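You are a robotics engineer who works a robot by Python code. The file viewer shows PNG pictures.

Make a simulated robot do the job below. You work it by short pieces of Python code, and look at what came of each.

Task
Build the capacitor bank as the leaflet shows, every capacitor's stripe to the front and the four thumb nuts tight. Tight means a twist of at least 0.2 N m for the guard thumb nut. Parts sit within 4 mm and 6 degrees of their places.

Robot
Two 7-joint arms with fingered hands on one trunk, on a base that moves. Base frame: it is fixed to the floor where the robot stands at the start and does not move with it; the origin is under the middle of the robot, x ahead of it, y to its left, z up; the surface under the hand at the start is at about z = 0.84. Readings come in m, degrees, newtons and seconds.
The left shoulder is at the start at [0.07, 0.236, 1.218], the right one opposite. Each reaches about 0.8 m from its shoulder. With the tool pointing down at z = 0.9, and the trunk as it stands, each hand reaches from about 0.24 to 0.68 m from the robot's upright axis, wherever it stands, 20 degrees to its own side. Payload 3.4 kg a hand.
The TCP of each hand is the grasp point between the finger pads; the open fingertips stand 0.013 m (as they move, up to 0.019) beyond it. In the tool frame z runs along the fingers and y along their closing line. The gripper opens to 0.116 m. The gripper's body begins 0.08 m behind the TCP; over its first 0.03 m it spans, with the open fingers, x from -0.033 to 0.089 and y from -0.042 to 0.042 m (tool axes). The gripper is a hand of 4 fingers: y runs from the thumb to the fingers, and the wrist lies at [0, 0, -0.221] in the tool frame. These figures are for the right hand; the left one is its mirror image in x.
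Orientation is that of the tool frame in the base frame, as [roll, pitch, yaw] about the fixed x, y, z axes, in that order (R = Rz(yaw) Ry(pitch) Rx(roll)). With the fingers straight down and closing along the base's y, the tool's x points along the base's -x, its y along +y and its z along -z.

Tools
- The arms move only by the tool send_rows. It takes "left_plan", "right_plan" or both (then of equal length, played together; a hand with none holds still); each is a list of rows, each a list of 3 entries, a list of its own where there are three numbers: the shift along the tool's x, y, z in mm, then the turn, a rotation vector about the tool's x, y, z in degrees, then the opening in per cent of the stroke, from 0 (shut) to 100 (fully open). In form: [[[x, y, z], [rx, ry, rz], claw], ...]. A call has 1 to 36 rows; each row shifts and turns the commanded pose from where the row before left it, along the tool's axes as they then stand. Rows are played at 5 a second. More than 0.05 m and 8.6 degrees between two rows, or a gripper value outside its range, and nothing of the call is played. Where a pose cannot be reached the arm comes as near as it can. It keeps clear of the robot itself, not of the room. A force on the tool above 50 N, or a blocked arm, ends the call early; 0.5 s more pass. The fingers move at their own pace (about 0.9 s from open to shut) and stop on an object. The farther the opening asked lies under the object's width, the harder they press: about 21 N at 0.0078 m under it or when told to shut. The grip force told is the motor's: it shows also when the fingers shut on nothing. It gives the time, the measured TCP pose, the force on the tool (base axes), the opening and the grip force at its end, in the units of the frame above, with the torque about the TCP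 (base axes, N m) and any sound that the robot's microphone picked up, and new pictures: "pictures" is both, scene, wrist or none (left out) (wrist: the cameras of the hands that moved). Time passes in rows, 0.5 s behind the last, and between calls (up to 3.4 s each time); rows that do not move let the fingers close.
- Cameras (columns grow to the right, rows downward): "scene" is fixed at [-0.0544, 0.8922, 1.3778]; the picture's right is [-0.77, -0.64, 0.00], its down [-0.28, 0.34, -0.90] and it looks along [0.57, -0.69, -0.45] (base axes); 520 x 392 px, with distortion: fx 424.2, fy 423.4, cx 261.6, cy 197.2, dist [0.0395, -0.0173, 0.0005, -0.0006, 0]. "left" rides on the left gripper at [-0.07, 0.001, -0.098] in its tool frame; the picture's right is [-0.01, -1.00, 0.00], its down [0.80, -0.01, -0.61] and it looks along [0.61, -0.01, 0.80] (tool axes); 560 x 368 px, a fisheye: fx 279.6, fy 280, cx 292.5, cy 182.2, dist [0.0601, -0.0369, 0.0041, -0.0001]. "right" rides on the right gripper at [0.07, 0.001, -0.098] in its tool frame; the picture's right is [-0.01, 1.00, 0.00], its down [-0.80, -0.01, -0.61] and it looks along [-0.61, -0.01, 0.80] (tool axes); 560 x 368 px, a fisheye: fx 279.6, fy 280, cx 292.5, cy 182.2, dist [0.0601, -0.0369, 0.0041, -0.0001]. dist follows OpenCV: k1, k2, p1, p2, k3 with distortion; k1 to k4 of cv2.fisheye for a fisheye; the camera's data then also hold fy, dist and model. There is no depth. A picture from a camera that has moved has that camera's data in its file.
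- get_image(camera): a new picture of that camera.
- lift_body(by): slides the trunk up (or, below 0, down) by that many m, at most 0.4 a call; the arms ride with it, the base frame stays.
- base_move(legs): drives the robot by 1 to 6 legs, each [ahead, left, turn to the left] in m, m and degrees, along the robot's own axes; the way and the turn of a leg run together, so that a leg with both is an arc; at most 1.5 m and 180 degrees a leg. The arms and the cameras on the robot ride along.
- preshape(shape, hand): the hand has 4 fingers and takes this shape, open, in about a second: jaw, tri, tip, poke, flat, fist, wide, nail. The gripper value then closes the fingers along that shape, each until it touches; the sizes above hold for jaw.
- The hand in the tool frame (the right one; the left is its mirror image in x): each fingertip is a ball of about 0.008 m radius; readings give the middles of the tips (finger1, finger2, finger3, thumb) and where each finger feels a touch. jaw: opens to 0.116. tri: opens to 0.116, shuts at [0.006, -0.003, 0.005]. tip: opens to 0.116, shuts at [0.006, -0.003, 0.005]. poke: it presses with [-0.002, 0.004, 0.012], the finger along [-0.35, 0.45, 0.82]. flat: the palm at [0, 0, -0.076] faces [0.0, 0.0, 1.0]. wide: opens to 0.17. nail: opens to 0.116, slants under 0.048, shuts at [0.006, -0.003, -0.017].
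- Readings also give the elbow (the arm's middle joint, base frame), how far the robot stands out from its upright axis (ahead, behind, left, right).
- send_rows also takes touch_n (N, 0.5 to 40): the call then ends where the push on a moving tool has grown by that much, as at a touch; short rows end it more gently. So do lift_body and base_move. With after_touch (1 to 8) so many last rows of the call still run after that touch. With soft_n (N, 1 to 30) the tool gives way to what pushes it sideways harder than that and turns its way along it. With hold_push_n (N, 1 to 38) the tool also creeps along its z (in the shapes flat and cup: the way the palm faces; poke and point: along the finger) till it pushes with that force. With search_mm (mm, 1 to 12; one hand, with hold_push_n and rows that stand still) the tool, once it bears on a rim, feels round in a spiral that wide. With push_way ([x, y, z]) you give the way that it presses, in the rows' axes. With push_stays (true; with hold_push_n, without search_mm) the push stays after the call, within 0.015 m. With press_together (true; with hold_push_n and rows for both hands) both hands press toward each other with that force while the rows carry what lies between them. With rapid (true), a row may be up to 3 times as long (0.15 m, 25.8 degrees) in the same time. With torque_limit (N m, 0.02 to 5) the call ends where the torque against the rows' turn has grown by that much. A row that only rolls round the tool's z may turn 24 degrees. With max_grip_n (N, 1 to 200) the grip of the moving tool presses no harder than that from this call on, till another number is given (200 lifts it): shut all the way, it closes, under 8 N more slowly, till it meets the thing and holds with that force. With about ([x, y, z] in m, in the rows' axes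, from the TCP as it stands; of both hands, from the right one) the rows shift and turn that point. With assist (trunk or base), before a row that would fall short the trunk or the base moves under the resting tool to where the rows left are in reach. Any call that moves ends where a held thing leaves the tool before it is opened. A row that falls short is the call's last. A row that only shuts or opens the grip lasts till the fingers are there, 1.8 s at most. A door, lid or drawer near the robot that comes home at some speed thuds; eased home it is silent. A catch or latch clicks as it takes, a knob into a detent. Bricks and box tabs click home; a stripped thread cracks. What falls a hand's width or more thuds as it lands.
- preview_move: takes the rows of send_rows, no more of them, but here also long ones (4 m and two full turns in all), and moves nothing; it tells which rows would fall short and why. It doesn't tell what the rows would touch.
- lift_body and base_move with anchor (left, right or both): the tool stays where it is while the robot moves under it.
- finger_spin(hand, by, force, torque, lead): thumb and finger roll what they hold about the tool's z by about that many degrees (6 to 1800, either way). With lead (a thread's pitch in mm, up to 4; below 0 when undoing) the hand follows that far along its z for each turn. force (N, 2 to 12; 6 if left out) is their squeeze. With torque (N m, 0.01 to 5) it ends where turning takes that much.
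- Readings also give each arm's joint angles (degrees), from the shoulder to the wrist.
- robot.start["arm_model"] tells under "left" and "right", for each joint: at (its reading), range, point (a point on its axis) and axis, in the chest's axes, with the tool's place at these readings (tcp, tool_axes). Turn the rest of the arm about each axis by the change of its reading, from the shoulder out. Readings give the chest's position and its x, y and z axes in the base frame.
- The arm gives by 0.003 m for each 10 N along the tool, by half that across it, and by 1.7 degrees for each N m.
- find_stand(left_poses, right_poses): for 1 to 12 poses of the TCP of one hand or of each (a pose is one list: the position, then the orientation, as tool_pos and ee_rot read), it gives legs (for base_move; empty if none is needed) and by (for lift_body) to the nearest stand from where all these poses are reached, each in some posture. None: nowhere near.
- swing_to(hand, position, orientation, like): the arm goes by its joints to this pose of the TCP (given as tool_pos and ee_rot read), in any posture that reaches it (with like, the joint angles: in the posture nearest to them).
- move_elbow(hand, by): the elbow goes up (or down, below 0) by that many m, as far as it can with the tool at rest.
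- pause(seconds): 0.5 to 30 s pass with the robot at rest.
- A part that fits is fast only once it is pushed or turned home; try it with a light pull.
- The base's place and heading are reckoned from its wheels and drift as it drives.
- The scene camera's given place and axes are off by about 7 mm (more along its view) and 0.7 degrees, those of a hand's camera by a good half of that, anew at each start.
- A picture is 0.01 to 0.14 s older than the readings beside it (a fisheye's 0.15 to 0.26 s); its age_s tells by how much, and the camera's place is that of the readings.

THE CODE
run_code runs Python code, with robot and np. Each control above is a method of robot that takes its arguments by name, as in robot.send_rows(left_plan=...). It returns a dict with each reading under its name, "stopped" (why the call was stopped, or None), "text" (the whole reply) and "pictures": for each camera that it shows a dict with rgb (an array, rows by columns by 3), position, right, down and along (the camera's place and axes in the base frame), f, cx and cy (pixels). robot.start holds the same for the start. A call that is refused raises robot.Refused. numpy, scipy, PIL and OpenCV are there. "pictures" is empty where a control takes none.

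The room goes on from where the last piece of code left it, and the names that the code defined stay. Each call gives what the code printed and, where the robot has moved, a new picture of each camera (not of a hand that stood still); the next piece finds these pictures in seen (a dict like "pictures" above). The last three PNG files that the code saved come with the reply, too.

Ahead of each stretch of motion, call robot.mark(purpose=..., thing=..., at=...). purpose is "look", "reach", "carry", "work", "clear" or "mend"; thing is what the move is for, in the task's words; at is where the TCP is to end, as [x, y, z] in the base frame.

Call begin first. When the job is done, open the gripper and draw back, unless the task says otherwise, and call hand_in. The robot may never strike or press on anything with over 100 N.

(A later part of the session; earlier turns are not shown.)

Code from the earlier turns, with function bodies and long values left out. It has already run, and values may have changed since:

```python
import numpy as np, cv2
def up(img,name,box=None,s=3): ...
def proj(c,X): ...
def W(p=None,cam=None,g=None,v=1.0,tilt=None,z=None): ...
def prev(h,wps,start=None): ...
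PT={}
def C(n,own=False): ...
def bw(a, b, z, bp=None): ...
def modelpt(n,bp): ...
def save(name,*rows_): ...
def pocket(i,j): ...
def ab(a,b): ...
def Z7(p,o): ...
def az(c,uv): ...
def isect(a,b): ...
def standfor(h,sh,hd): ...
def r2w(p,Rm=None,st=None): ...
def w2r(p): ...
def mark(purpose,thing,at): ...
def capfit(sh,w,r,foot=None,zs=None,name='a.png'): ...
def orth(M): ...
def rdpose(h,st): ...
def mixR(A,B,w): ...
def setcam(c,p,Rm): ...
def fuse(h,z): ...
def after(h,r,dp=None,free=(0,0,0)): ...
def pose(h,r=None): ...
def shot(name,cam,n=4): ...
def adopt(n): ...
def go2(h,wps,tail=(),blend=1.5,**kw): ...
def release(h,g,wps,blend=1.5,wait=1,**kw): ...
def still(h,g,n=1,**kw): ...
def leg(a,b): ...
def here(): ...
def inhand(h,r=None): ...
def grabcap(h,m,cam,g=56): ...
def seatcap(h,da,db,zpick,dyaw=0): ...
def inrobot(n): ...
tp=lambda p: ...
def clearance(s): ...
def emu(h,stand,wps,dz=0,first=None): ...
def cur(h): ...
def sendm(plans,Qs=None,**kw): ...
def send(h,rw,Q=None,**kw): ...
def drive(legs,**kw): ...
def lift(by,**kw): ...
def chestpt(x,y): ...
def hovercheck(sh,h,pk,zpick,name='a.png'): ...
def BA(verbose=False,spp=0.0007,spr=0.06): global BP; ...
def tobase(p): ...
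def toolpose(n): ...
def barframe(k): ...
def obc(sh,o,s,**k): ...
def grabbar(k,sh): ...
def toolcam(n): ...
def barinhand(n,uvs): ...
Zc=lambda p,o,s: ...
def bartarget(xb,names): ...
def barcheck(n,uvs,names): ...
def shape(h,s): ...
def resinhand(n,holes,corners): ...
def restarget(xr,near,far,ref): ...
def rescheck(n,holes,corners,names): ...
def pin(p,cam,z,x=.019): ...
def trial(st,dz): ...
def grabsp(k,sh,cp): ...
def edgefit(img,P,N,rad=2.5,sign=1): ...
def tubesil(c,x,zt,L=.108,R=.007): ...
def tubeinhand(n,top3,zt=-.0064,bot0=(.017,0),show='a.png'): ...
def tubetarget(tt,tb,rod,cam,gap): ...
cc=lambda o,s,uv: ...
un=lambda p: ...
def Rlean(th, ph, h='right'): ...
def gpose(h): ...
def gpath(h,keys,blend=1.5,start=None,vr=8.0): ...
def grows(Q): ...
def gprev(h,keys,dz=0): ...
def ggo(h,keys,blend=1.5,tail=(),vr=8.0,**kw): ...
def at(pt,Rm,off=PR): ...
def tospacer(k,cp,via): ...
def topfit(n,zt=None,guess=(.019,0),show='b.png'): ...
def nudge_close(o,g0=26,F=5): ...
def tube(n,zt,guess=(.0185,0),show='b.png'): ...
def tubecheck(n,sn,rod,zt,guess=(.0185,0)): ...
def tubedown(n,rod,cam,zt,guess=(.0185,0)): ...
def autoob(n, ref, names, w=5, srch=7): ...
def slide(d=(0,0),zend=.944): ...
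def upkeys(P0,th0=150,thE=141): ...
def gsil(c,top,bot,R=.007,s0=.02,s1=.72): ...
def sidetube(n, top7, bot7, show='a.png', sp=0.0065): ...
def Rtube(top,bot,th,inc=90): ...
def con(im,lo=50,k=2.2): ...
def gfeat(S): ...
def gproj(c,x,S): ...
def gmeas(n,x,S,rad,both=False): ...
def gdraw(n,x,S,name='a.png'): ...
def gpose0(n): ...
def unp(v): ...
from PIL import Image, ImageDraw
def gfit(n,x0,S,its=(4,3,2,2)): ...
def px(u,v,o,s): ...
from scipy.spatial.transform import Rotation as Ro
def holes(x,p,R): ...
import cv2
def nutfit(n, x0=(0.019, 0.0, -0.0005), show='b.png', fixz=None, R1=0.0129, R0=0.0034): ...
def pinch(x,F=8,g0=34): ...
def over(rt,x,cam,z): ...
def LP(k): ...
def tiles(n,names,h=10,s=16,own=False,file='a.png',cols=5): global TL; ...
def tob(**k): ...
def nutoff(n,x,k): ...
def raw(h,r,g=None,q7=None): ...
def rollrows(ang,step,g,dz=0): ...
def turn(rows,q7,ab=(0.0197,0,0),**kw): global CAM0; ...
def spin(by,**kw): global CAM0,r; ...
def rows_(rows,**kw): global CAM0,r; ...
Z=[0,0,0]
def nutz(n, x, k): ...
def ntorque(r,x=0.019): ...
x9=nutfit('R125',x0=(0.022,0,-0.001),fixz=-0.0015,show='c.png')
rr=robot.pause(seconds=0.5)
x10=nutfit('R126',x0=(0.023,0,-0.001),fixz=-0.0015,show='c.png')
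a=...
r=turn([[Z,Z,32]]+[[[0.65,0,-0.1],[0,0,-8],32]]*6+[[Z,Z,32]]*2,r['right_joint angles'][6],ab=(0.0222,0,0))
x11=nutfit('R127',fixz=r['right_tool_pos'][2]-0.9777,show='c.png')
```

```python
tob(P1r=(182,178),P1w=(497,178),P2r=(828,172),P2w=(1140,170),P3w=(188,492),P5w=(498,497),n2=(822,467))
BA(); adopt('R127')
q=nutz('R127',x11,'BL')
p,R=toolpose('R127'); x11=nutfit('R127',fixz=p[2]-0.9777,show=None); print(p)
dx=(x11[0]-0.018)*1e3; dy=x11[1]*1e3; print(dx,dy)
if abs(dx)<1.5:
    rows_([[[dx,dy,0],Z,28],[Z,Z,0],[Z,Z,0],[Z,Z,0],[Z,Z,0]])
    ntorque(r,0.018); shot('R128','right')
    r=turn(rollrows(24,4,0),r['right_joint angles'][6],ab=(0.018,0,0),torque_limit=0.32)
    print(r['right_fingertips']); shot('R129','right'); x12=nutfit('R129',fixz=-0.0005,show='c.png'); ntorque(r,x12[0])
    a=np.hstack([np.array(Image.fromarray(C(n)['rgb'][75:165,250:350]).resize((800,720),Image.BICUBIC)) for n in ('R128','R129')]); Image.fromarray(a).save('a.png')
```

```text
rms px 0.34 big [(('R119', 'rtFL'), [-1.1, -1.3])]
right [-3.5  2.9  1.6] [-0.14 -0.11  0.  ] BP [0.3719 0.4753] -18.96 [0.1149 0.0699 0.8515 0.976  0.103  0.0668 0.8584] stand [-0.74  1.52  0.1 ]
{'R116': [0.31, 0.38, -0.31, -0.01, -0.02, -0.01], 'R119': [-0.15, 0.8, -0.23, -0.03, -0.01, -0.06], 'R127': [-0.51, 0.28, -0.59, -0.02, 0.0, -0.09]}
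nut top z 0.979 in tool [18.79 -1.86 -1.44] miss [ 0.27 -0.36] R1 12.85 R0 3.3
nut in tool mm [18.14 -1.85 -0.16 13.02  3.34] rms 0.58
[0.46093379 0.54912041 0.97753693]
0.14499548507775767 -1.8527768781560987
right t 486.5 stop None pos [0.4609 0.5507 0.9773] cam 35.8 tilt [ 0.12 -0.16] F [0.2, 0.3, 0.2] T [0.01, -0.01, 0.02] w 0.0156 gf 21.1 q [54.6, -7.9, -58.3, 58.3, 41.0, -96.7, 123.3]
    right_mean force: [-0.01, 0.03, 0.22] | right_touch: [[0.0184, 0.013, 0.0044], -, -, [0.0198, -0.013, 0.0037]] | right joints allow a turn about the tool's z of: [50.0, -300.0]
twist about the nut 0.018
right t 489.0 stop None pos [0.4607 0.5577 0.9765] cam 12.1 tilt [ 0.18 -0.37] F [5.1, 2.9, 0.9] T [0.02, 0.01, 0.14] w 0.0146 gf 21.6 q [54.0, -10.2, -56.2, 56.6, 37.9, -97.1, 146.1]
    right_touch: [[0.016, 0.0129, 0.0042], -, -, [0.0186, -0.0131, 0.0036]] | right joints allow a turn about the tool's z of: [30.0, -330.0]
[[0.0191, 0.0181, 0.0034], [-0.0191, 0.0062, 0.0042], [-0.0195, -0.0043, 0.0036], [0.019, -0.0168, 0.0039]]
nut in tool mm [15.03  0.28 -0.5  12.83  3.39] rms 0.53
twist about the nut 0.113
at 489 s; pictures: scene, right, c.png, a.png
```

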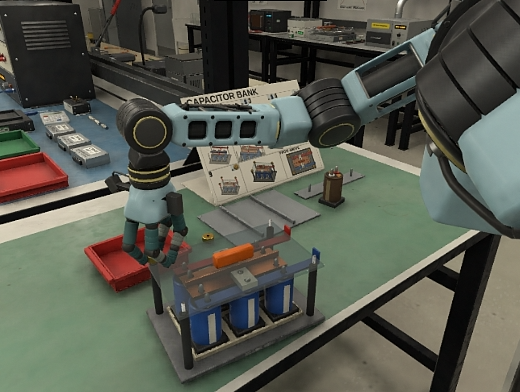

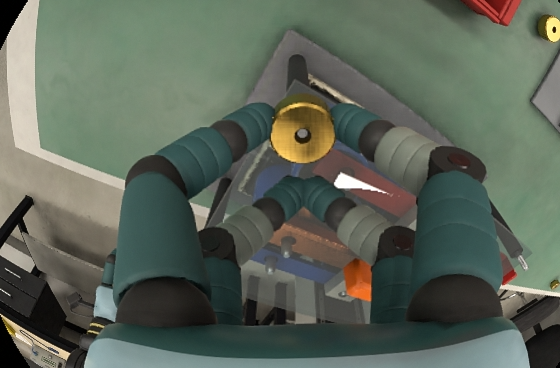

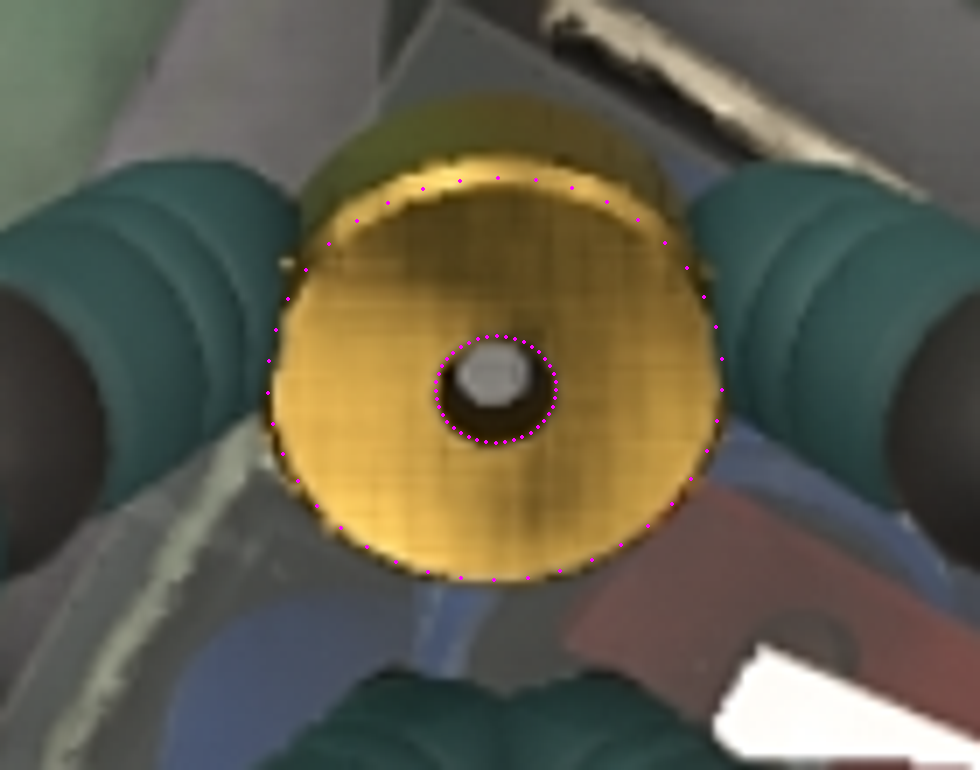

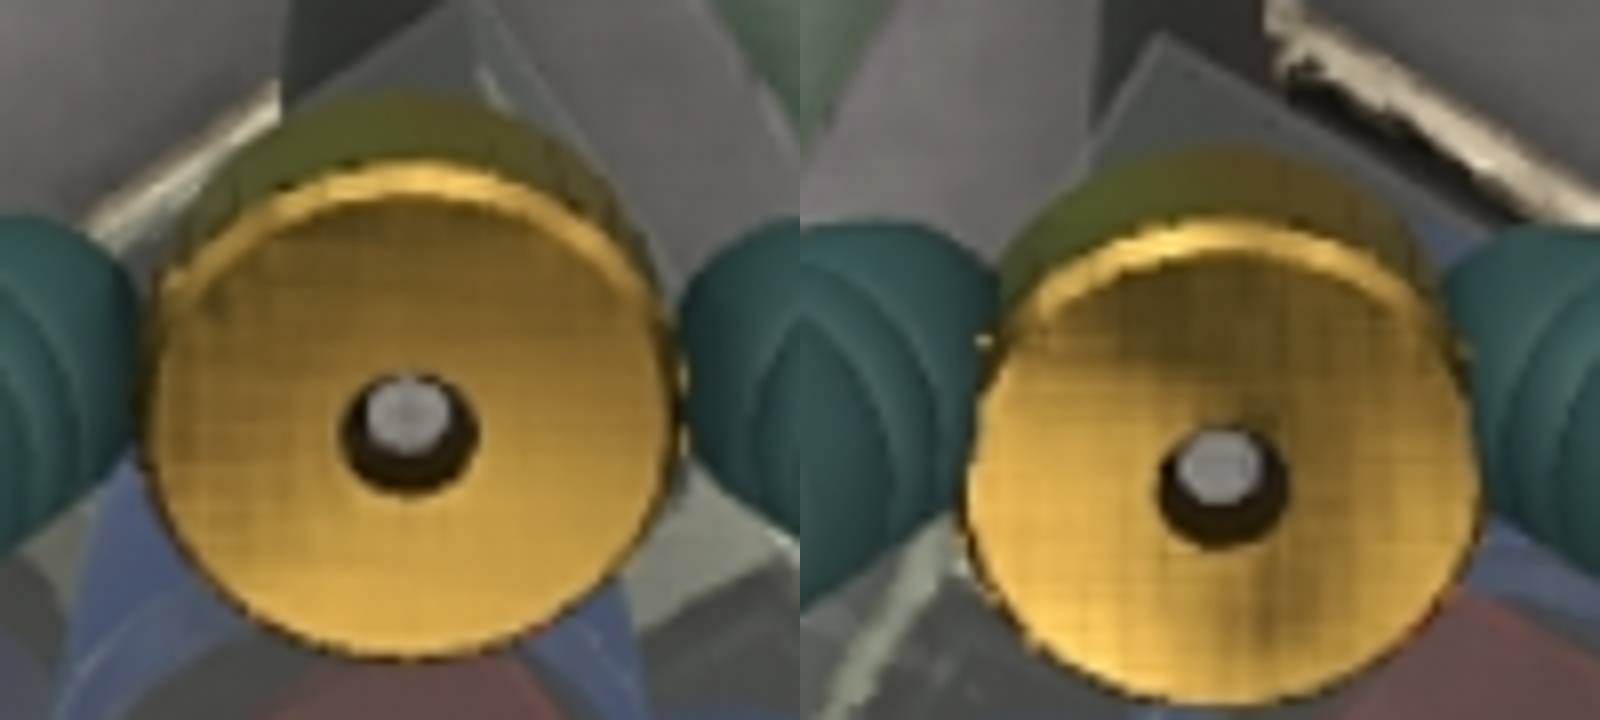

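```python
names=['R111','R112','R114','R124','R125','R126','R128','R129']
ims=[np.array(Image.fromarray(C(n)['rgb'][70:260,200:405]).resize((410*1,380),Image.BICUBIC)) for n in names]
Image.fromarray(np.vstack([np.hstack(ims[:4]),np.hstack(ims[4:])])).save('a.png')
ref=C('R114')['rgb']
boxes={'thumb':(215,118,252,152),'f1':(355,118,392,152),'f3':(240,195,275,228),'f2':(325,195,360,228)}
def tm(img,b):
    t=cv2.resize(ref[b[1]:b[3],b[0]:b[2]],None,fx=4,fy=4,interpolation=cv2.INTER_CUBIC); m=14
    s=cv2.resize(img[b[1]-m:b[3]+m,b[0]-m:b[2]+m],None,fx=4,fy=4,interpolation=cv2.INTER_CUBIC)
    res=cv2.matchTemplate(s,t,cv2.TM_CCOEFF_NORMED); _,mx,_,l=cv2.minMaxLoc(res); return (l[0]/4-m,l[1]/4-m,round(mx,2))
for n in names: print(n,{k:tm(C(n)['rgb'],b) for k,b in boxes.items()})
print(r['text'])
```

```text
R111 {'thumb': (-4.25, 0.25, 0.91), 'f1': (5.0, -0.75, 0.85), 'f3': (-4.75, -0.5, 0.86), 'f2': (5.25, -0.5, 0.74)}
R112 {'thumb': (-1.25, 0.0, 0.94), 'f1': (0.0, -0.5, 0.96), 'f3': (0.0, 0.25, 0.86), 'f2': (0.0, 0.25, 0.85)}
R114 {'thumb': (0.0, 0.0, 1.0), 'f1': (0.0, 0.0, 1.0), 'f3': (0.0, 0.0, 1.0), 'f2': (0.0, 0.0, 1.0)}
R124 {'thumb': (-3.25, -0.5, 0.93), 'f1': (1.5, -1.0, 0.98), 'f3': (-9.75, -0.75, 0.89), 'f2': (14.0, 0.75, 0.86)}
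R125 {'thumb': (5.5, 2.25, 0.95), 'f1': (-5.5, 0.0, 0.98), 'f3': (7.75, 1.25, 0.9), 'f2': (1.5, 0.75, 0.97)}
R126 {'thumb': (9.0, 2.75, 0.93), 'f1': (-8.25, 0.25, 0.96), 'f3': (7.75, 1.25, 0.84), 'f2': (1.75, 0.25, 0.96)}
R128 {'thumb': (-5.0, -1.0, 0.97), 'f1': (3.75, -0.5, 0.98), 'f3': (2.25, -1.75, 0.87), 'f2': (3.0, -1.25, 0.91)}
R129 {'thumb': (1.5, -0.5, 0.97), 'f1': (-1.5, -0.25, 0.99), 'f3': (5.75, -0.75, 0.91), 'f2': (2.0, -0.5, 0.97)}
t: 489.0
left_tool_pos: [0.0834, 0.7781, 0.8001]
left_ee_rot: [-179.7, 0.0, -92.5]
left_ft_force: [1.5, -0.4, -0.8]
left_wrist_torque: [0.0, -0.02, -0.01]
left_grip_width: 0.0474
left_grip_force: 0.1
left_shape: jaw
left_fingertips: [[-0.0187, 0.0305, 0.0041], [0.0194, 0.0315, 0.0033], [0.0195, -0.031, 0.0037], [-0.0195, -0.0314, 0.0039]]
left_joint angles: [-49.4, 40.1, 8.5, 114.8, -144.7, 65.0, -8.2]
left_elbow: [-0.1843, 0.7342, 1.1715]
right_tool_pos: [0.4618, 0.5554, 0.9765]
right_ee_rot: [-179.9, -0.4, 12.0]
right_ft_force: [5.1, 2.9, 0.9]
right_wrist_torque: [0.02, 0.01, 0.14]
right_grip_width: 0.0146
right_grip_force: 21.6
right_shape: tip
right_fingertips: [[0.0191, 0.0181, 0.0034], [-0.0191, 0.0062, 0.0042], [-0.0195, -0.0043, 0.0036], [0.019, -0.0168, 0.0039]]
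right_touch: [[0.016, 0.0129, 0.0042], -, -, [0.0186, -0.0131, 0.0036]]
right_joint angles: [54.0, -10.2, -56.2, 56.6, 37.9, -97.1, 146.1]
right_elbow: [0.3262, 0.279, 1.1815]
right joints allow a turn about the tool's z of: [30.0, -330.0]
trunk travel left (down, up): [-0.834, 0.106]
robot x, y, heading: [0.0007, 0.3517, 16.1]
stands out: [0.595, 0.263, 0.487, 0.295]
chest position: [0.0038, 0.3559, 1.327]
chest axes: [[0.96, 0.2801, -0.0029], [-0.2801, 0.96, -0.0017], [0.0024, 0.0024, 1.0]]
at 489 s; pictures: a.png
```

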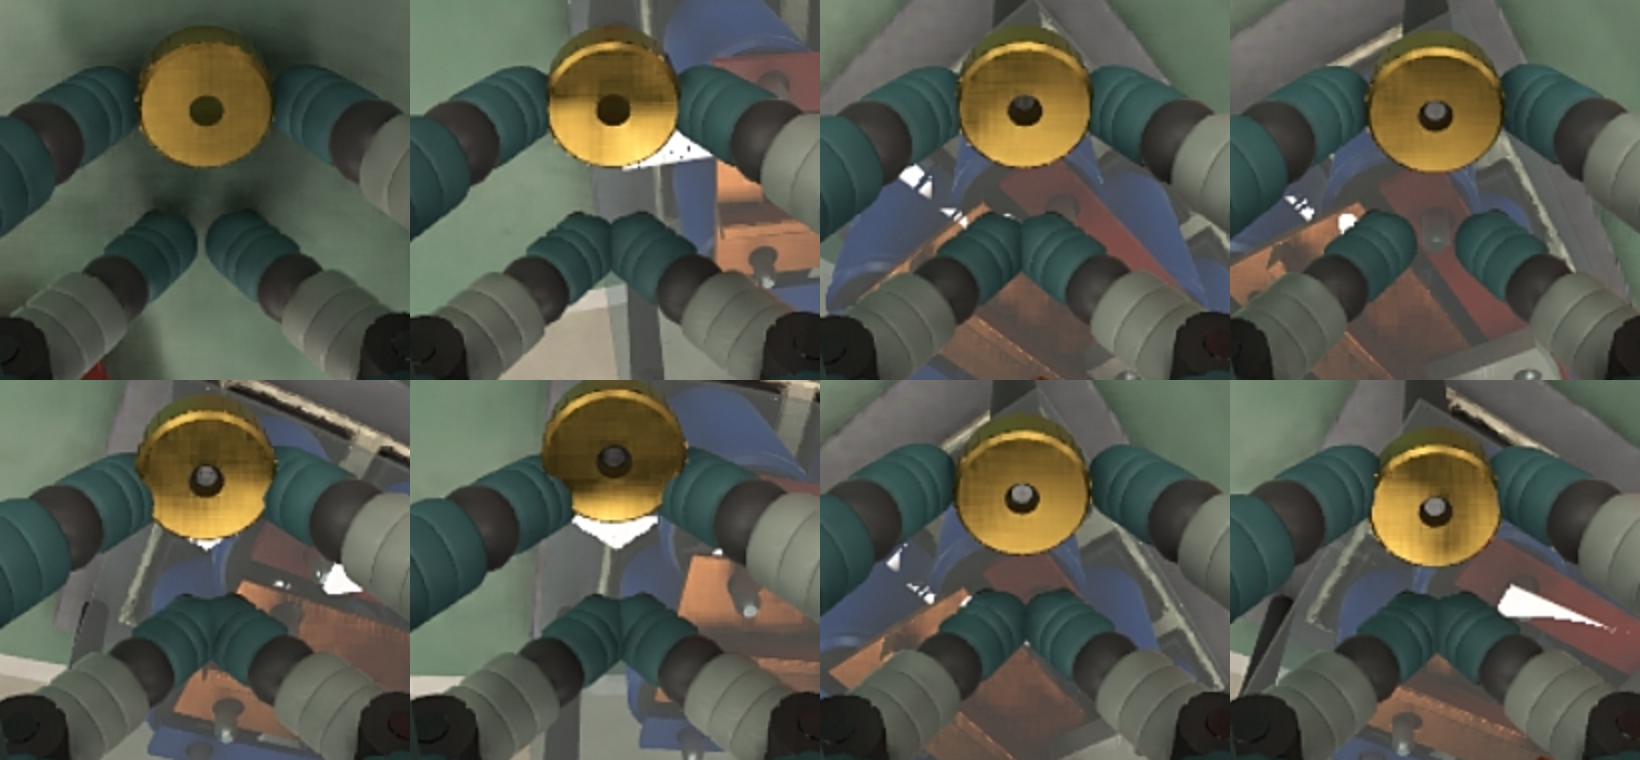

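```python
rr=robot.pause(seconds=2); print(rr['t'],rr['right_ft_force'],rr['right_mean force'],rr['right_wrist_torque'],rr['right_fingertips'],rr['right_grip_force'],rr['right_grip_width']); ntorque(rr,0.015)
shot('R130','right')
for n in ['R129','R130','R117','R118','R121','R122','R107']: print(n,{k:tm(C(n)['rgb'],b) for k,b in boxes.items()})
print(robot.start['text'][:3000])
```

```text
491.0 [5.1, 2.1, 0.2] [4.97, 2.22, -0.11] [0.0, -0.05, 0.15] [[0.0191, 0.0181, 0.0034], [-0.0191, 0.0062, 0.0042], [-0.0195, -0.0043, 0.0036], [0.019, -0.0168, 0.0039]] 21.0 0.0147
twist about the nut 0.135
R129 {'thumb': (1.5, -0.5, 0.97), 'f1': (-1.5, -0.25, 0.99), 'f3': (5.75, -0.75, 0.91), 'f2': (2.0, -0.5, 0.97)}
R130 {'thumb': (1.25, -0.5, 0.97), 'f1': (-1.75, -0.25, 0.99), 'f3': (6.0, -0.75, 0.91), 'f2': (2.0, -0.5, 0.96)}
R117 {'thumb': (-4.25, 11.75, 0.54), 'f1': (5.5, -14.0, 0.46), 'f3': (1.75, 0.5, 0.81), 'f2': (0.25, 0.0, 0.82)}
R118 {'thumb': (-4.25, 11.0, 0.41), 'f1': (-14.0, -14.0, 0.41), 'f3': (6.0, 1.0, 0.89), 'f2': (-2.5, 0.25, 0.99)}
R121 {'thumb': (3.0, 10.0, 0.39), 'f1': (-14.0, -14.0, 0.41), 'f3': (13.75, 1.25, 0.87), 'f2': (3.75, 0.5, 0.98)}
R122 {'thumb': (2.75, 10.25, 0.46), 'f1': (-14.0, -12.0, 0.4), 'f3': (14.0, 1.5, 0.76), 'f2': (6.5, -0.5, 0.92)}
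R107 {'thumb': (9.5, -1.0, 0.87), 'f1': (-14.0, -2.75, 0.91), 'f3': (-14.0, 1.75, 0.79), 'f2': (12.0, 0.25, 0.92)}
t: 0.0
left_tool_pos: [0.4223, 0.4115, 1.1349]
left_ee_rot: [-179.9, -0.2, -180.0]
left_ft_force: [0.9, -0.3, -0.1]
left_wrist_torque: [-0.01, 0.0, 0.04]
left_grip_width: 0.1159
left_grip_force: 0.0
left_shape: jaw
left_fingertips: [[-0.0198, 0.0655, 0.005], [0.019, 0.0657, 0.0046], [0.0192, -0.0662, 0.0048], [-0.0187, -0.0664, 0.0052]]
left_joint angles: [-7.0, 126.1, 7.7, 100.3, -54.8, 83.1, -77.1]
left_elbow: [0.118, 0.4548, 1.3767]
right_tool_pos: [0.4651, -0.019, 1.1498]
right_ee_rot: [-179.9, 0.1, 180.0]
right_ft_force: [-0.2, 0.1, -0.2]
right_wrist_torque: [0.0, 0.0, 0.0]
right_grip_width: 0.116
right_grip_force: 0.0
right_shape: jaw
right_fingertips: [[0.0183, 0.065, 0.0048], [-0.0189, 0.0656, 0.005], [-0.019, -0.066, 0.0046], [0.0195, -0.0662, 0.0053]]
right_joint angles: [92.7, 12.4, -65.4, 82.1, 89.0, -115.3, -20.0]
right_elbow: [0.3407, -0.2692, 1.2443]
trunk travel left (down, up): [-0.725, 0.215]
robot x, y, heading: [0.0007, 0.0002, -0.2]
stands out: [0.518, 0.263, 0.528, 0.34]
chest position: [0.0036, 0.0015, 1.2192]
chest axes: [[1.0, 0.0, -0.0026], [0.0, 1.0, -0.0013], [0.0026, 0.0013, 1.0]]
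at 491 s; pictures: scene
```

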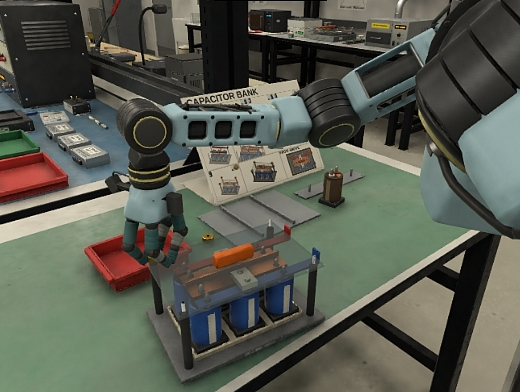

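```python
rows_([[Z,Z,0]]*3,max_grip_n=200); ntorque(r,0.015); print(r['right_fingertips'])
shot('R131','right')
for n in ['R130','R131']: print(n,{k:tm(C(n)['rgb'],b) for k,b in boxes.items()})
```

```text
right t 491.7 stop None pos [0.4607 0.5577 0.9764] cam 12.0 tilt [ 0.06 -0.29] F [4.4, 2.2, -0.1] T [0.01, 0.01, 0.12] w 0.0147 gf 21.1 q [54.0, -10.2, -56.2, 56.6, 37.9, -97.1, 146.2]
    right_mean force: [5.26, 2.39, -0.4] | right_touch: [[0.0167, 0.0129, 0.0044], -, -, [0.0181, -0.0134, 0.0038]] | right joints allow a turn about the tool's z of: [30.0, -330.0]
twist about the nut 0.101
[[0.0191, 0.0181, 0.0034], [-0.0191, 0.0062, 0.0042], [-0.0195, -0.0043, 0.0036], [0.019, -0.0168, 0.0039]]
R130 {'thumb': (1.25, -0.5, 0.97), 'f1': (-1.75, -0.25, 0.99), 'f3': (6.0, -0.75, 0.91), 'f2': (2.0, -0.5, 0.96)}
R131 {'thumb': (1.5, -0.5, 0.96), 'f1': (-1.75, 0.0, 0.99), 'f3': (6.0, -0.75, 0.91), 'f2': (2.0, -0.5, 0.97)}
at 492 s; pictures: scene
```

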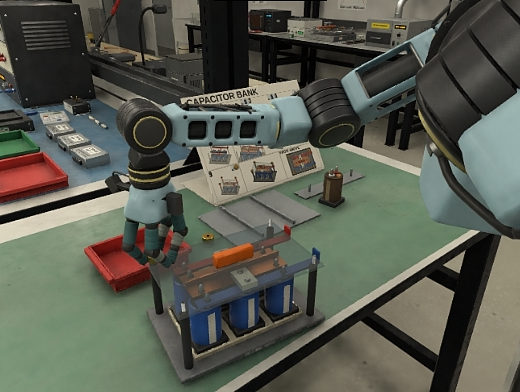

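```python
rows_([[Z,Z,8]]*4); ntorque(r,0.015); print(r['right_fingertips'])
shot('R132','right')
for n in ['R131','R132']: print(n,{k:tm(C(n)['rgb'],b) for k,b in boxes.items()})
up(C('R132')['rgb'],'a.png',(200,70,405,260),4)
```

```text
right t 494.0 stop None pos [0.4612 0.5578 0.9765] cam 12.0 tilt [ 0.06 -0.29] F [2.2, -0.5, 1.0] T [0.03, 0.02, 0.02] w 0.0142 gf 14.3 q [54.3, -10.5, -56.1, 55.7, 38.0, -96.8, 145.9]
    right_mean force: [2.26, -0.34, 0.14] | right_touch: [[0.017, 0.0128, 0.0041], -, -, [0.0181, -0.0127, 0.0043]] | right joints allow a turn about the tool's z of: [30.0, -320.0]
twist about the nut 0.034
[[0.0191, 0.0181, 0.0034], [-0.0191, 0.0062, 0.0042], [-0.0195, -0.0043, 0.0036], [0.019, -0.0176, 0.0037]]
R131 {'thumb': (1.5, -0.5, 0.96), 'f1': (-1.75, 0.0, 0.99), 'f3': (6.0, -0.75, 0.91), 'f2': (2.0, -0.5, 0.97)}
R132 {'thumb': (1.0, -0.5, 0.97), 'f1': (-1.25, -0.25, 0.99), 'f3': (5.75, -0.75, 0.92), 'f2': (2.5, -0.5, 0.97)}
at 494 s; pictures: scene, a.png
```

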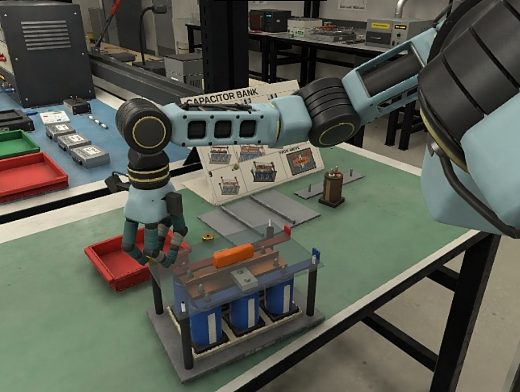

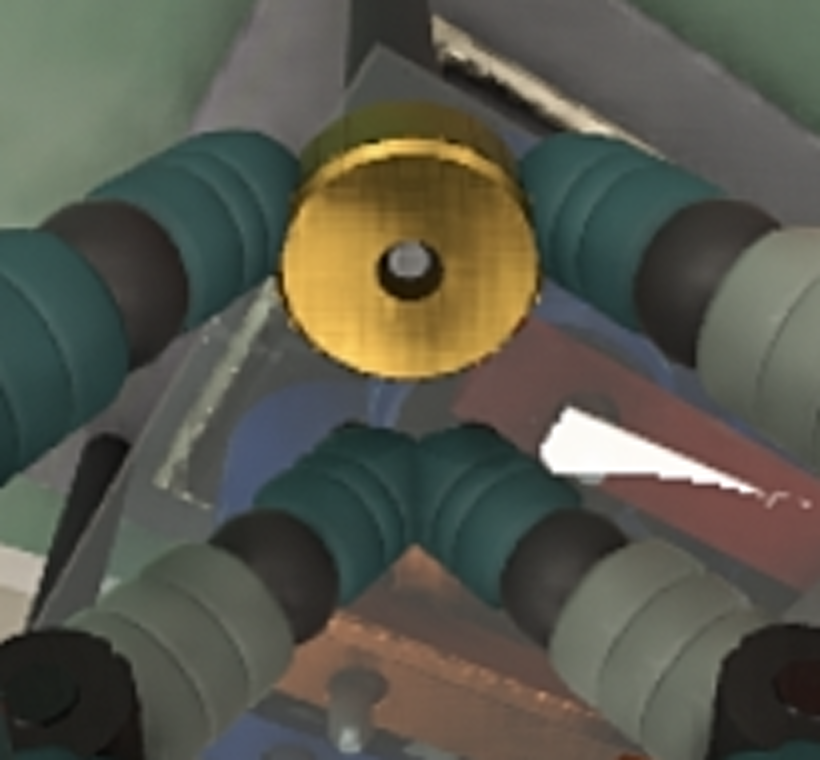

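```python
x13=nutfit('R132',x0=(0.016,0,0),fixz=-0.0005,show=None)
n=3
r=turn([[Z,Z,28]]+[[[-(18.5-x13[0]*1e3-1.0)/n,x13[1]*1e3/n,0],[0,0,-8],28]]*n+[[Z,Z,28]],r['right_joint angles'][6],ab=(float(x13[0])+0.001,0,0))
shot('R133','right'); x14=nutfit('R133',fixz=r['right_tool_pos'][2]-0.9777,show='c.png')
def pen(n):
    a=tm(C(n)['rgb'],boxes['thumb']); b=tm(C(n)['rgb'],boxes['f1']); c=tm(C(n)['rgb'],boxes['f3']); d=tm(C(n)['rgb'],boxes['f2'])
    print(n,'half gap mm',round(18.5-(a[0]-b[0])/2*0.39,2),'rear',c[0]-d[0],a,b)
```

```text
nut in tool mm [14.28  0.15 -0.5  12.86  3.35] rms 0.54
right t 496.3 stop None pos [0.4568 0.5514 0.9766] cam 35.8 tilt [ 0.01 -0.36] F [0.0, -0.1, 0.9] T [-0.05, -0.02, 0.0] w 0.033 gf 0.0 q [54.5, -7.7, -58.9, 59.4, 41.2, -97.1, 124.1]
    right joints allow a turn about the tool's z of: [50.0, -300.0]
nut in tool mm [20.82  1.85 -1.1  12.97  3.38] rms 0.59
at 496 s; pictures: scene, right, c.png
```

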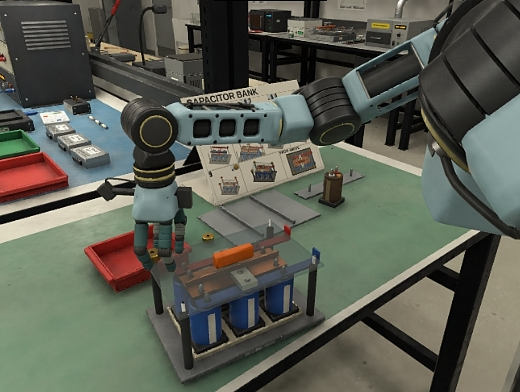

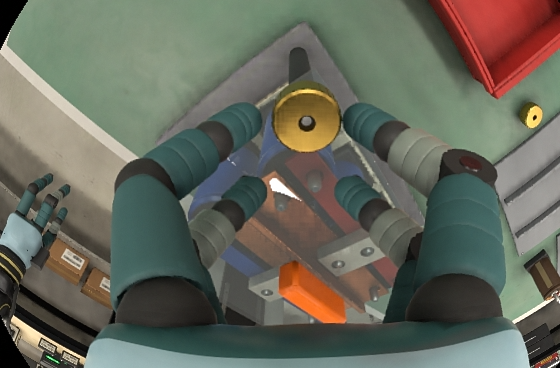

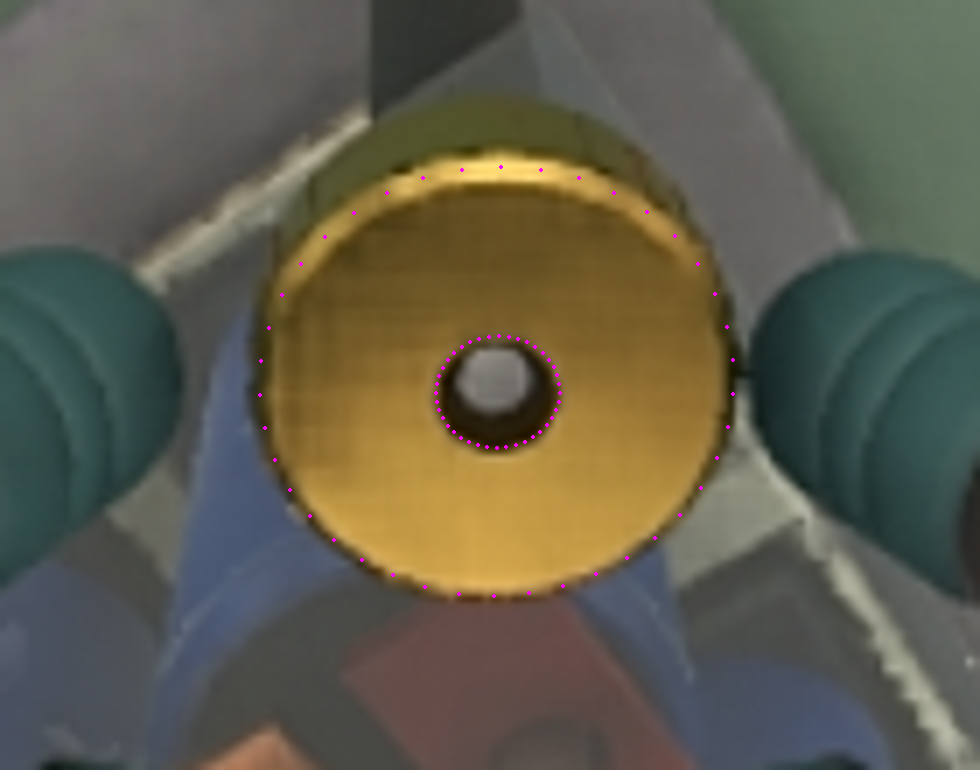

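```python
rows_([[[x14[0]*1e3-18.7,x14[1]*1e3,0],Z,28],[Z,Z,28],[Z,Z,0],[Z,Z,0]])
for i in range(4):
    shot('Rp%d'%i,'right',1); pen('Rp%d'%i)
    rr=robot.pause(seconds=0.6); print(rr['t'],rr['right_mean force'],rr['right_grip_force'],rr['right_grip_width'],rr['right_fingertips'],rr['right_tool_pos'])
shot('R134','right'); pen('R134'); x15=nutfit('R134',fixz=rr['right_tool_pos'][2]-0.9777,show='c.png')
```

```text
right t 498.2 stop None pos [0.4613 0.5499 0.9778] cam 35.8 tilt [ 0.01 -0.36] F [0.7, -0.7, -1.3] T [-0.02, 0.02, 0.03] w 0.0208 gf 0.0 q [54.8, -7.8, -58.7, 58.7, 41.2, -96.9, 123.7]
    right_mean force: [0.09, 0.08, 0.06] | right joints allow a turn about the tool's z of: [50.0, -300.0]
Rp0 half gap mm 20.84 rear -26.75 (-7.0, 0.75, 0.97) (5.0, 0.0, 0.99)
498.8 [0.09, 0.03, 0.57] 0.6 0.0165 [[0.0187, 0.0205, 0.0046], [-0.0183, 0.0081, 0.0048], [-0.0186, -0.0047, 0.0043], [0.0177, -0.0203, 0.004]] [0.4625, 0.5475, 0.9777]
Rp1 half gap mm 20.79 rear -7.5 (-7.0, 0.0, 0.95) (4.75, 0.25, 0.99)
499.4 [0.05, -0.23, 0.09] 20.8 0.0145 [[0.0192, 0.0179, 0.0042], [-0.0183, 0.0054, 0.0043], [-0.0191, -0.0041, 0.0038], [0.0184, -0.0177, 0.0045]] [0.4599, 0.5476, 0.9775]
Rp2 half gap mm 18.55 rear 2.5 (-1.0, 0.25, 0.97) (-0.75, -0.5, 0.99)
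500.0 [-0.3, 0.43, 0.13] 20.7 0.0145 [[0.0192, 0.0179, 0.0042], [-0.0183, 0.0054, 0.0043], [-0.0191, -0.0041, 0.0038], [0.0184, -0.0177, 0.0045]] [0.4599, 0.5475, 0.9776]
Rp3 half gap mm 18.3 rear 4.0 (0.0, 0.25, 0.96) (-1.0, -0.5, 0.99)
500.6 [-0.88, 0.05, 0.15] 21.4 0.0145 [[0.0192, 0.0179, 0.0042], [-0.0183, 0.0054, 0.0043], [-0.0191, -0.0041, 0.0038], [0.0184, -0.0177, 0.0045]] [0.4599, 0.5475, 0.9776]
R134 half gap mm 18.3 rear 4.0 (0.0, 0.25, 0.96) (-1.0, -0.5, 0.99)
nut in tool mm [18.3   0.08 -0.1  13.01  3.37] rms 0.53
at 501 s; pictures: scene, right, c.png
```

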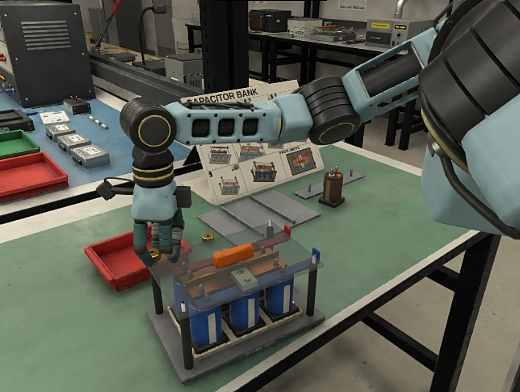

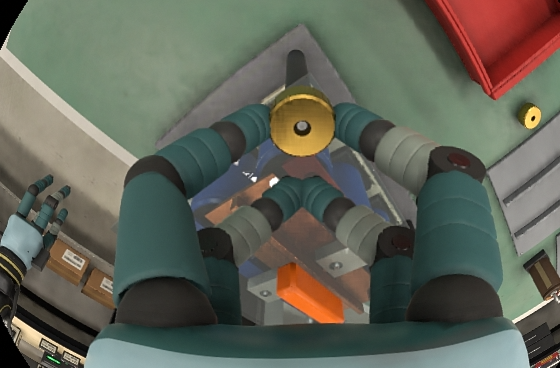

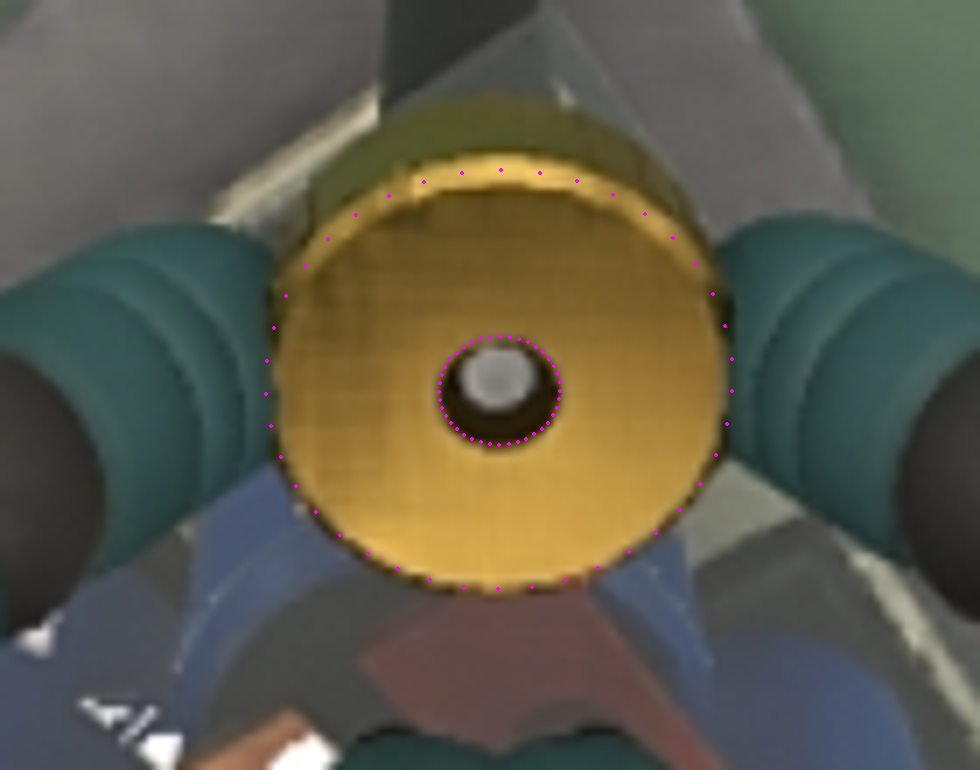

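```python
r=turn([[[-0.25 if i<3 else 0,0,0],[0,0,4],0] for i in range(10)],r['right_joint angles'][6],ab=(0.0188,0,0),torque_limit=0.3)
print(r['right_fingertips']); shot('R135','right'); pen('R135'); x16=nutfit('R135',fixz=-0.0008,show='c.png'); ntorque(r,x16[0])
```

```text
right t 504.9 stop None pos [0.4522 0.5634 0.9768] cam -3.8 tilt [-0.01 -0.2 ] F [-9.0, -1.9, 0.1] T [-0.02, 0.08, 0.21] w 0.015 gf 21.2 q [52.8, -12.4, -53.5, 54.9, 34.7, -97.6, 160.8]
    right_touch: [[0.0183, 0.0131, 0.0041], -, -, [0.0201, -0.0136, 0.0032]] | right joints allow a turn about the tool's z of: [10.0, -340.0]
[[0.0192, 0.0179, 0.0042], [-0.0183, 0.0054, 0.0043], [-0.0191, -0.0041, 0.0038], [0.0175, -0.0181, 0.003]]
R135 half gap mm 17.87 rear 4.0 (1.0, 1.5, 0.94) (-2.25, 0.25, 0.97)
nut in tool mm [22.08  0.06 -0.8  12.43  3.38] rms 0.71
twist about the nut 0.265
at 505 s; pictures: scene, right, c.png
```

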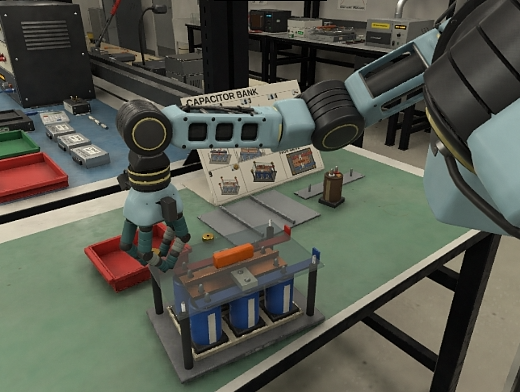

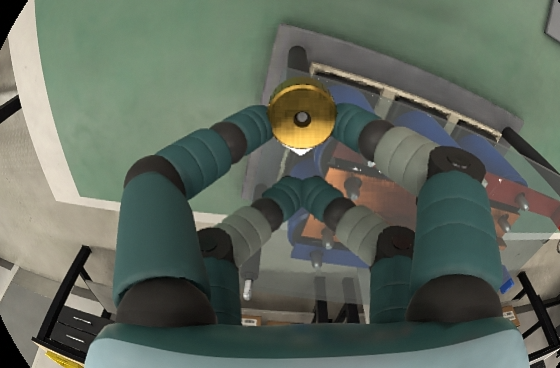

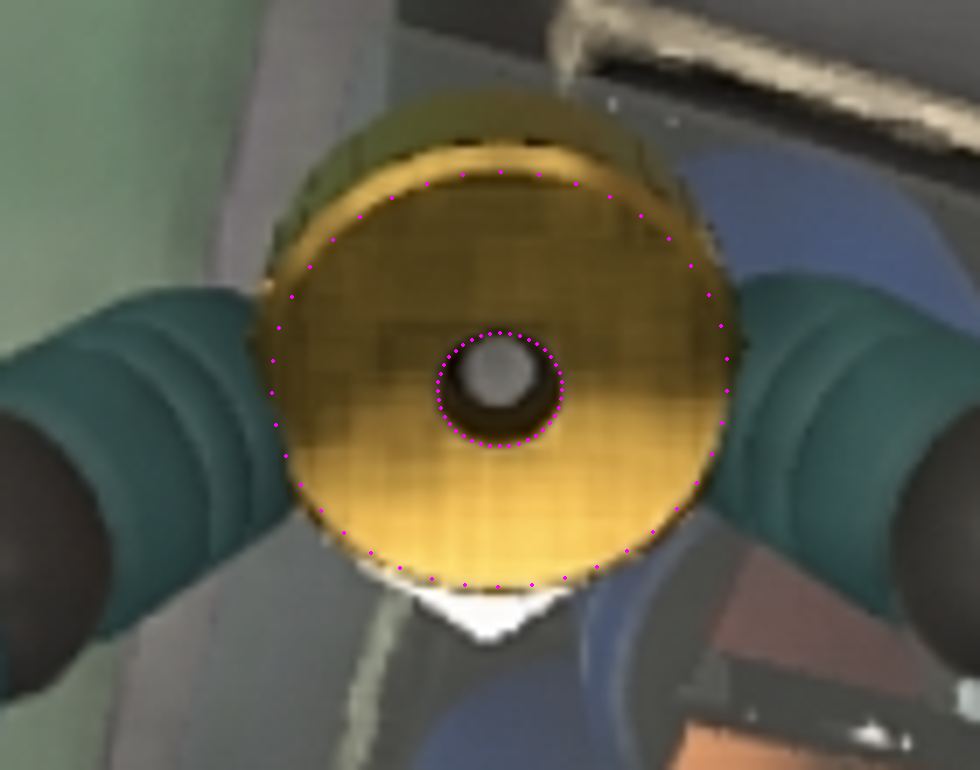

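```python
from scipy.ndimage import map_coordinates, gaussian_filter1d
import matplotlib
def unwrap_nut(n,x,r0=0.0137):
    tc=toolcam(n); img=C(n)['rgb'].astype(float).mean(2)
    th=np.radians(np.arange(-80,80.1,0.5)); zs=np.linspace(0.001,0.015,29)
    P=np.array([[proj(tc,np.array([x[0]+r0*np.cos(t),x[1]+r0*np.sin(t),x[2]+z])) for t in th] for z in zs])
    return np.degrees(th),map_coordinates(img,[P[...,1],P[...,0]],order=3)
rowsI=[]; 
for n,z in [('R123',0.0003),('R124',-0.001),('R125',-0.0015),('R127',0),('R128',-0.0003),('R129',-0.0008),('R132',-0.0008),('R133',-0.0005),('R134',-0.0001),('R135',-0.0008)]:
    x=nutfit(n,x0=({'R125':.022,'R135':.022,'R129':.015,'R132':.015}.get(n,.019),0,z),fixz=z,show=None)
    th,Uw=unwrap_nut(n,x); hp=Uw-gaussian_filter1d(Uw,10,axis=1)
    im=Image.fromarray(np.clip(128+hp*14,0,255).astype(np.uint8)).resize((321*4,29*3),Image.BICUBIC).convert('RGB')
    p,R=toolpose(n); ImageDraw.Draw(im).text((3,3),'%s cam %.1f'%(n,np.degrees(np.arctan2(R[1,0],R[0,0]))),fill='yellow')
    rowsI.append(np.array(im)); rowsI.append(np.zeros((4,321*4,3),np.uint8))
Image.fromarray(np.vstack(rowsI)).save('a.png')
```

```text
Traceback (most recent call last):
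  File "code200", line 2, in <module>
    import matplotlib
ModuleNotFoundError: No module named 'matplotlib'
at 505 s; pictures: none, as the robot has not moved
```

```python
from scipy.ndimage import map_coordinates, gaussian_filter1d
def unwrap_nut(n,x,r0=0.0137):
    tc=toolcam(n); img=C(n)['rgb'].astype(float).mean(2)
    th=np.radians(np.arange(-80,80.1,0.5)); zs=np.linspace(0.001,0.015,29)
    P=np.array([[proj(tc,np.array([x[0]+r0*np.cos(t),x[1]+r0*np.sin(t),x[2]+z])) for t in th] for z in zs])
    return np.degrees(th),map_coordinates(img,[P[...,1],P[...,0]],order=3)
rowsI=[]; UW={}
for n,z in [('R123',0.0003),('R124',-0.001),('R125',-0.0015),('R127',0),('R128',-0.0003),('R129',-0.0008),('R132',-0.0008),('R133',-0.0005),('R134',-0.0001),('R135',-0.0008)]:
    x=nutfit(n,x0=({'R125':.022,'R135':.022,'R129':.015,'R132':.015}.get(n,.019),0,z),fixz=z,show=None)
    th,Uw=unwrap_nut(n,x); hp=Uw-gaussian_filter1d(Uw,10,axis=1); UW[n]=hp
    im=Image.fromarray(np.clip(128+hp*14,0,255).astype(np.uint8)).resize((321*4,29*3),Image.BICUBIC).convert('RGB')
    p,R=toolpose(n); ImageDraw.Draw(im).text((3,3),'%s cam %.1f'%(n,np.degrees(np.arctan2(R[1,0],R[0,0]))),fill='yellow')
    rowsI.append(np.array(im)); rowsI.append(np.zeros((4,321*4,3),np.uint8))
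Image.fromarray(np.vstack(rowsI)).save('a.png')
```

```text
nut in tool mm [18.71 -0.96  0.3  13.    3.35] rms 0.58
nut in tool mm [18.81  0.22 -1.   12.87  3.34] rms 0.6
nut in tool mm [21.88  0.37 -1.5  11.78  3.34] rms 0.78
nut in tool mm [18.07 -1.85  0.   13.03  3.35] rms 0.57
nut in tool mm [17.92 -0.4  -0.3  12.98  3.38] rms 0.57
nut in tool mm [15.2   0.27 -0.8  12.8   3.38] rms 0.54
nut in tool mm [14.45  0.15 -0.8  12.82  3.34] rms 0.54
nut in tool mm [20.53  1.88 -0.5  13.05  3.4 ] rms 0.59
nut in tool mm [18.3   0.08 -0.1  13.01  3.37] rms 0.53
nut in tool mm [22.08  0.06 -0.8  12.43  3.38] rms 0.71
at 505 s; pictures: a.png
```

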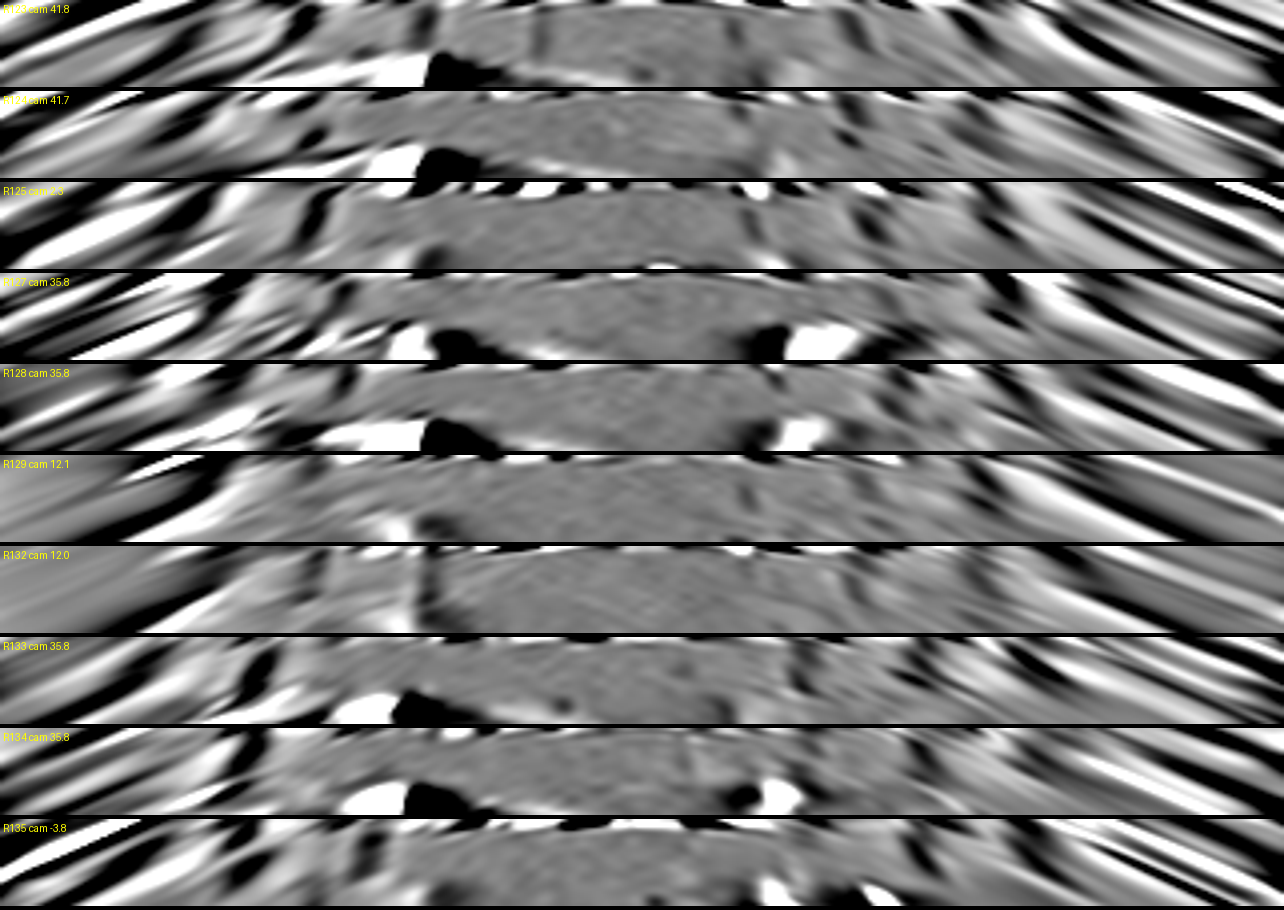

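```python
p0=cur('right'); n2=PT['n2'].copy()
wps=[W((0.53,0.45,1.01),cam=75,g=28),W((n2[0]-0.004,n2[1]+0.012,0.945),cam=140,g=26),W((n2[0],n2[1],0.89),cam=161,g=25,v=0.6),W((n2[0],n2[1],0.856),v=0.3)]
pr=prev('right',[W((p0[0]+0.003,p0[1],1.005),g=32,v=0.5)]+wps)
if 'every row is in reach' in pr['text']:
    mark('clear','thumb nut',[p0[0]+0.003,p0[1],1.005])
    r=release('right',32,[W((p0[0]+0.002,p0[1],1.005),cam=5,g=32,v=0.5)])
    shot('R136','right')
    mark('reach','thumb nut',[n2[0],n2[1],0.856])
    r=go2('right',wps,tail=[25,25])
    shot('R137','right'); shot('S109','scene')
    x=nutfit('R137',x0=(0,0,0),fixz=r['right_tool_pos'][2]-0.856,show='c.png')
    up(C('S109')['rgb'],'b.png',(135,205,335,330),7)
```

```text
Traceback (most recent call last):
  File "code202", line 3, in <module>
    pr=prev('right',[W((p0[0]+0.003,p0[1],1.005),g=32,v=0.5)]+wps)
  File "code7", line 64, in prev
    Q=path(h,wps); rw=rows(h,Q)
                      ~~~~^^^^^
TypeError: 'list' object is not callable
at 505 s; pictures: none, as the robot has not moved
```

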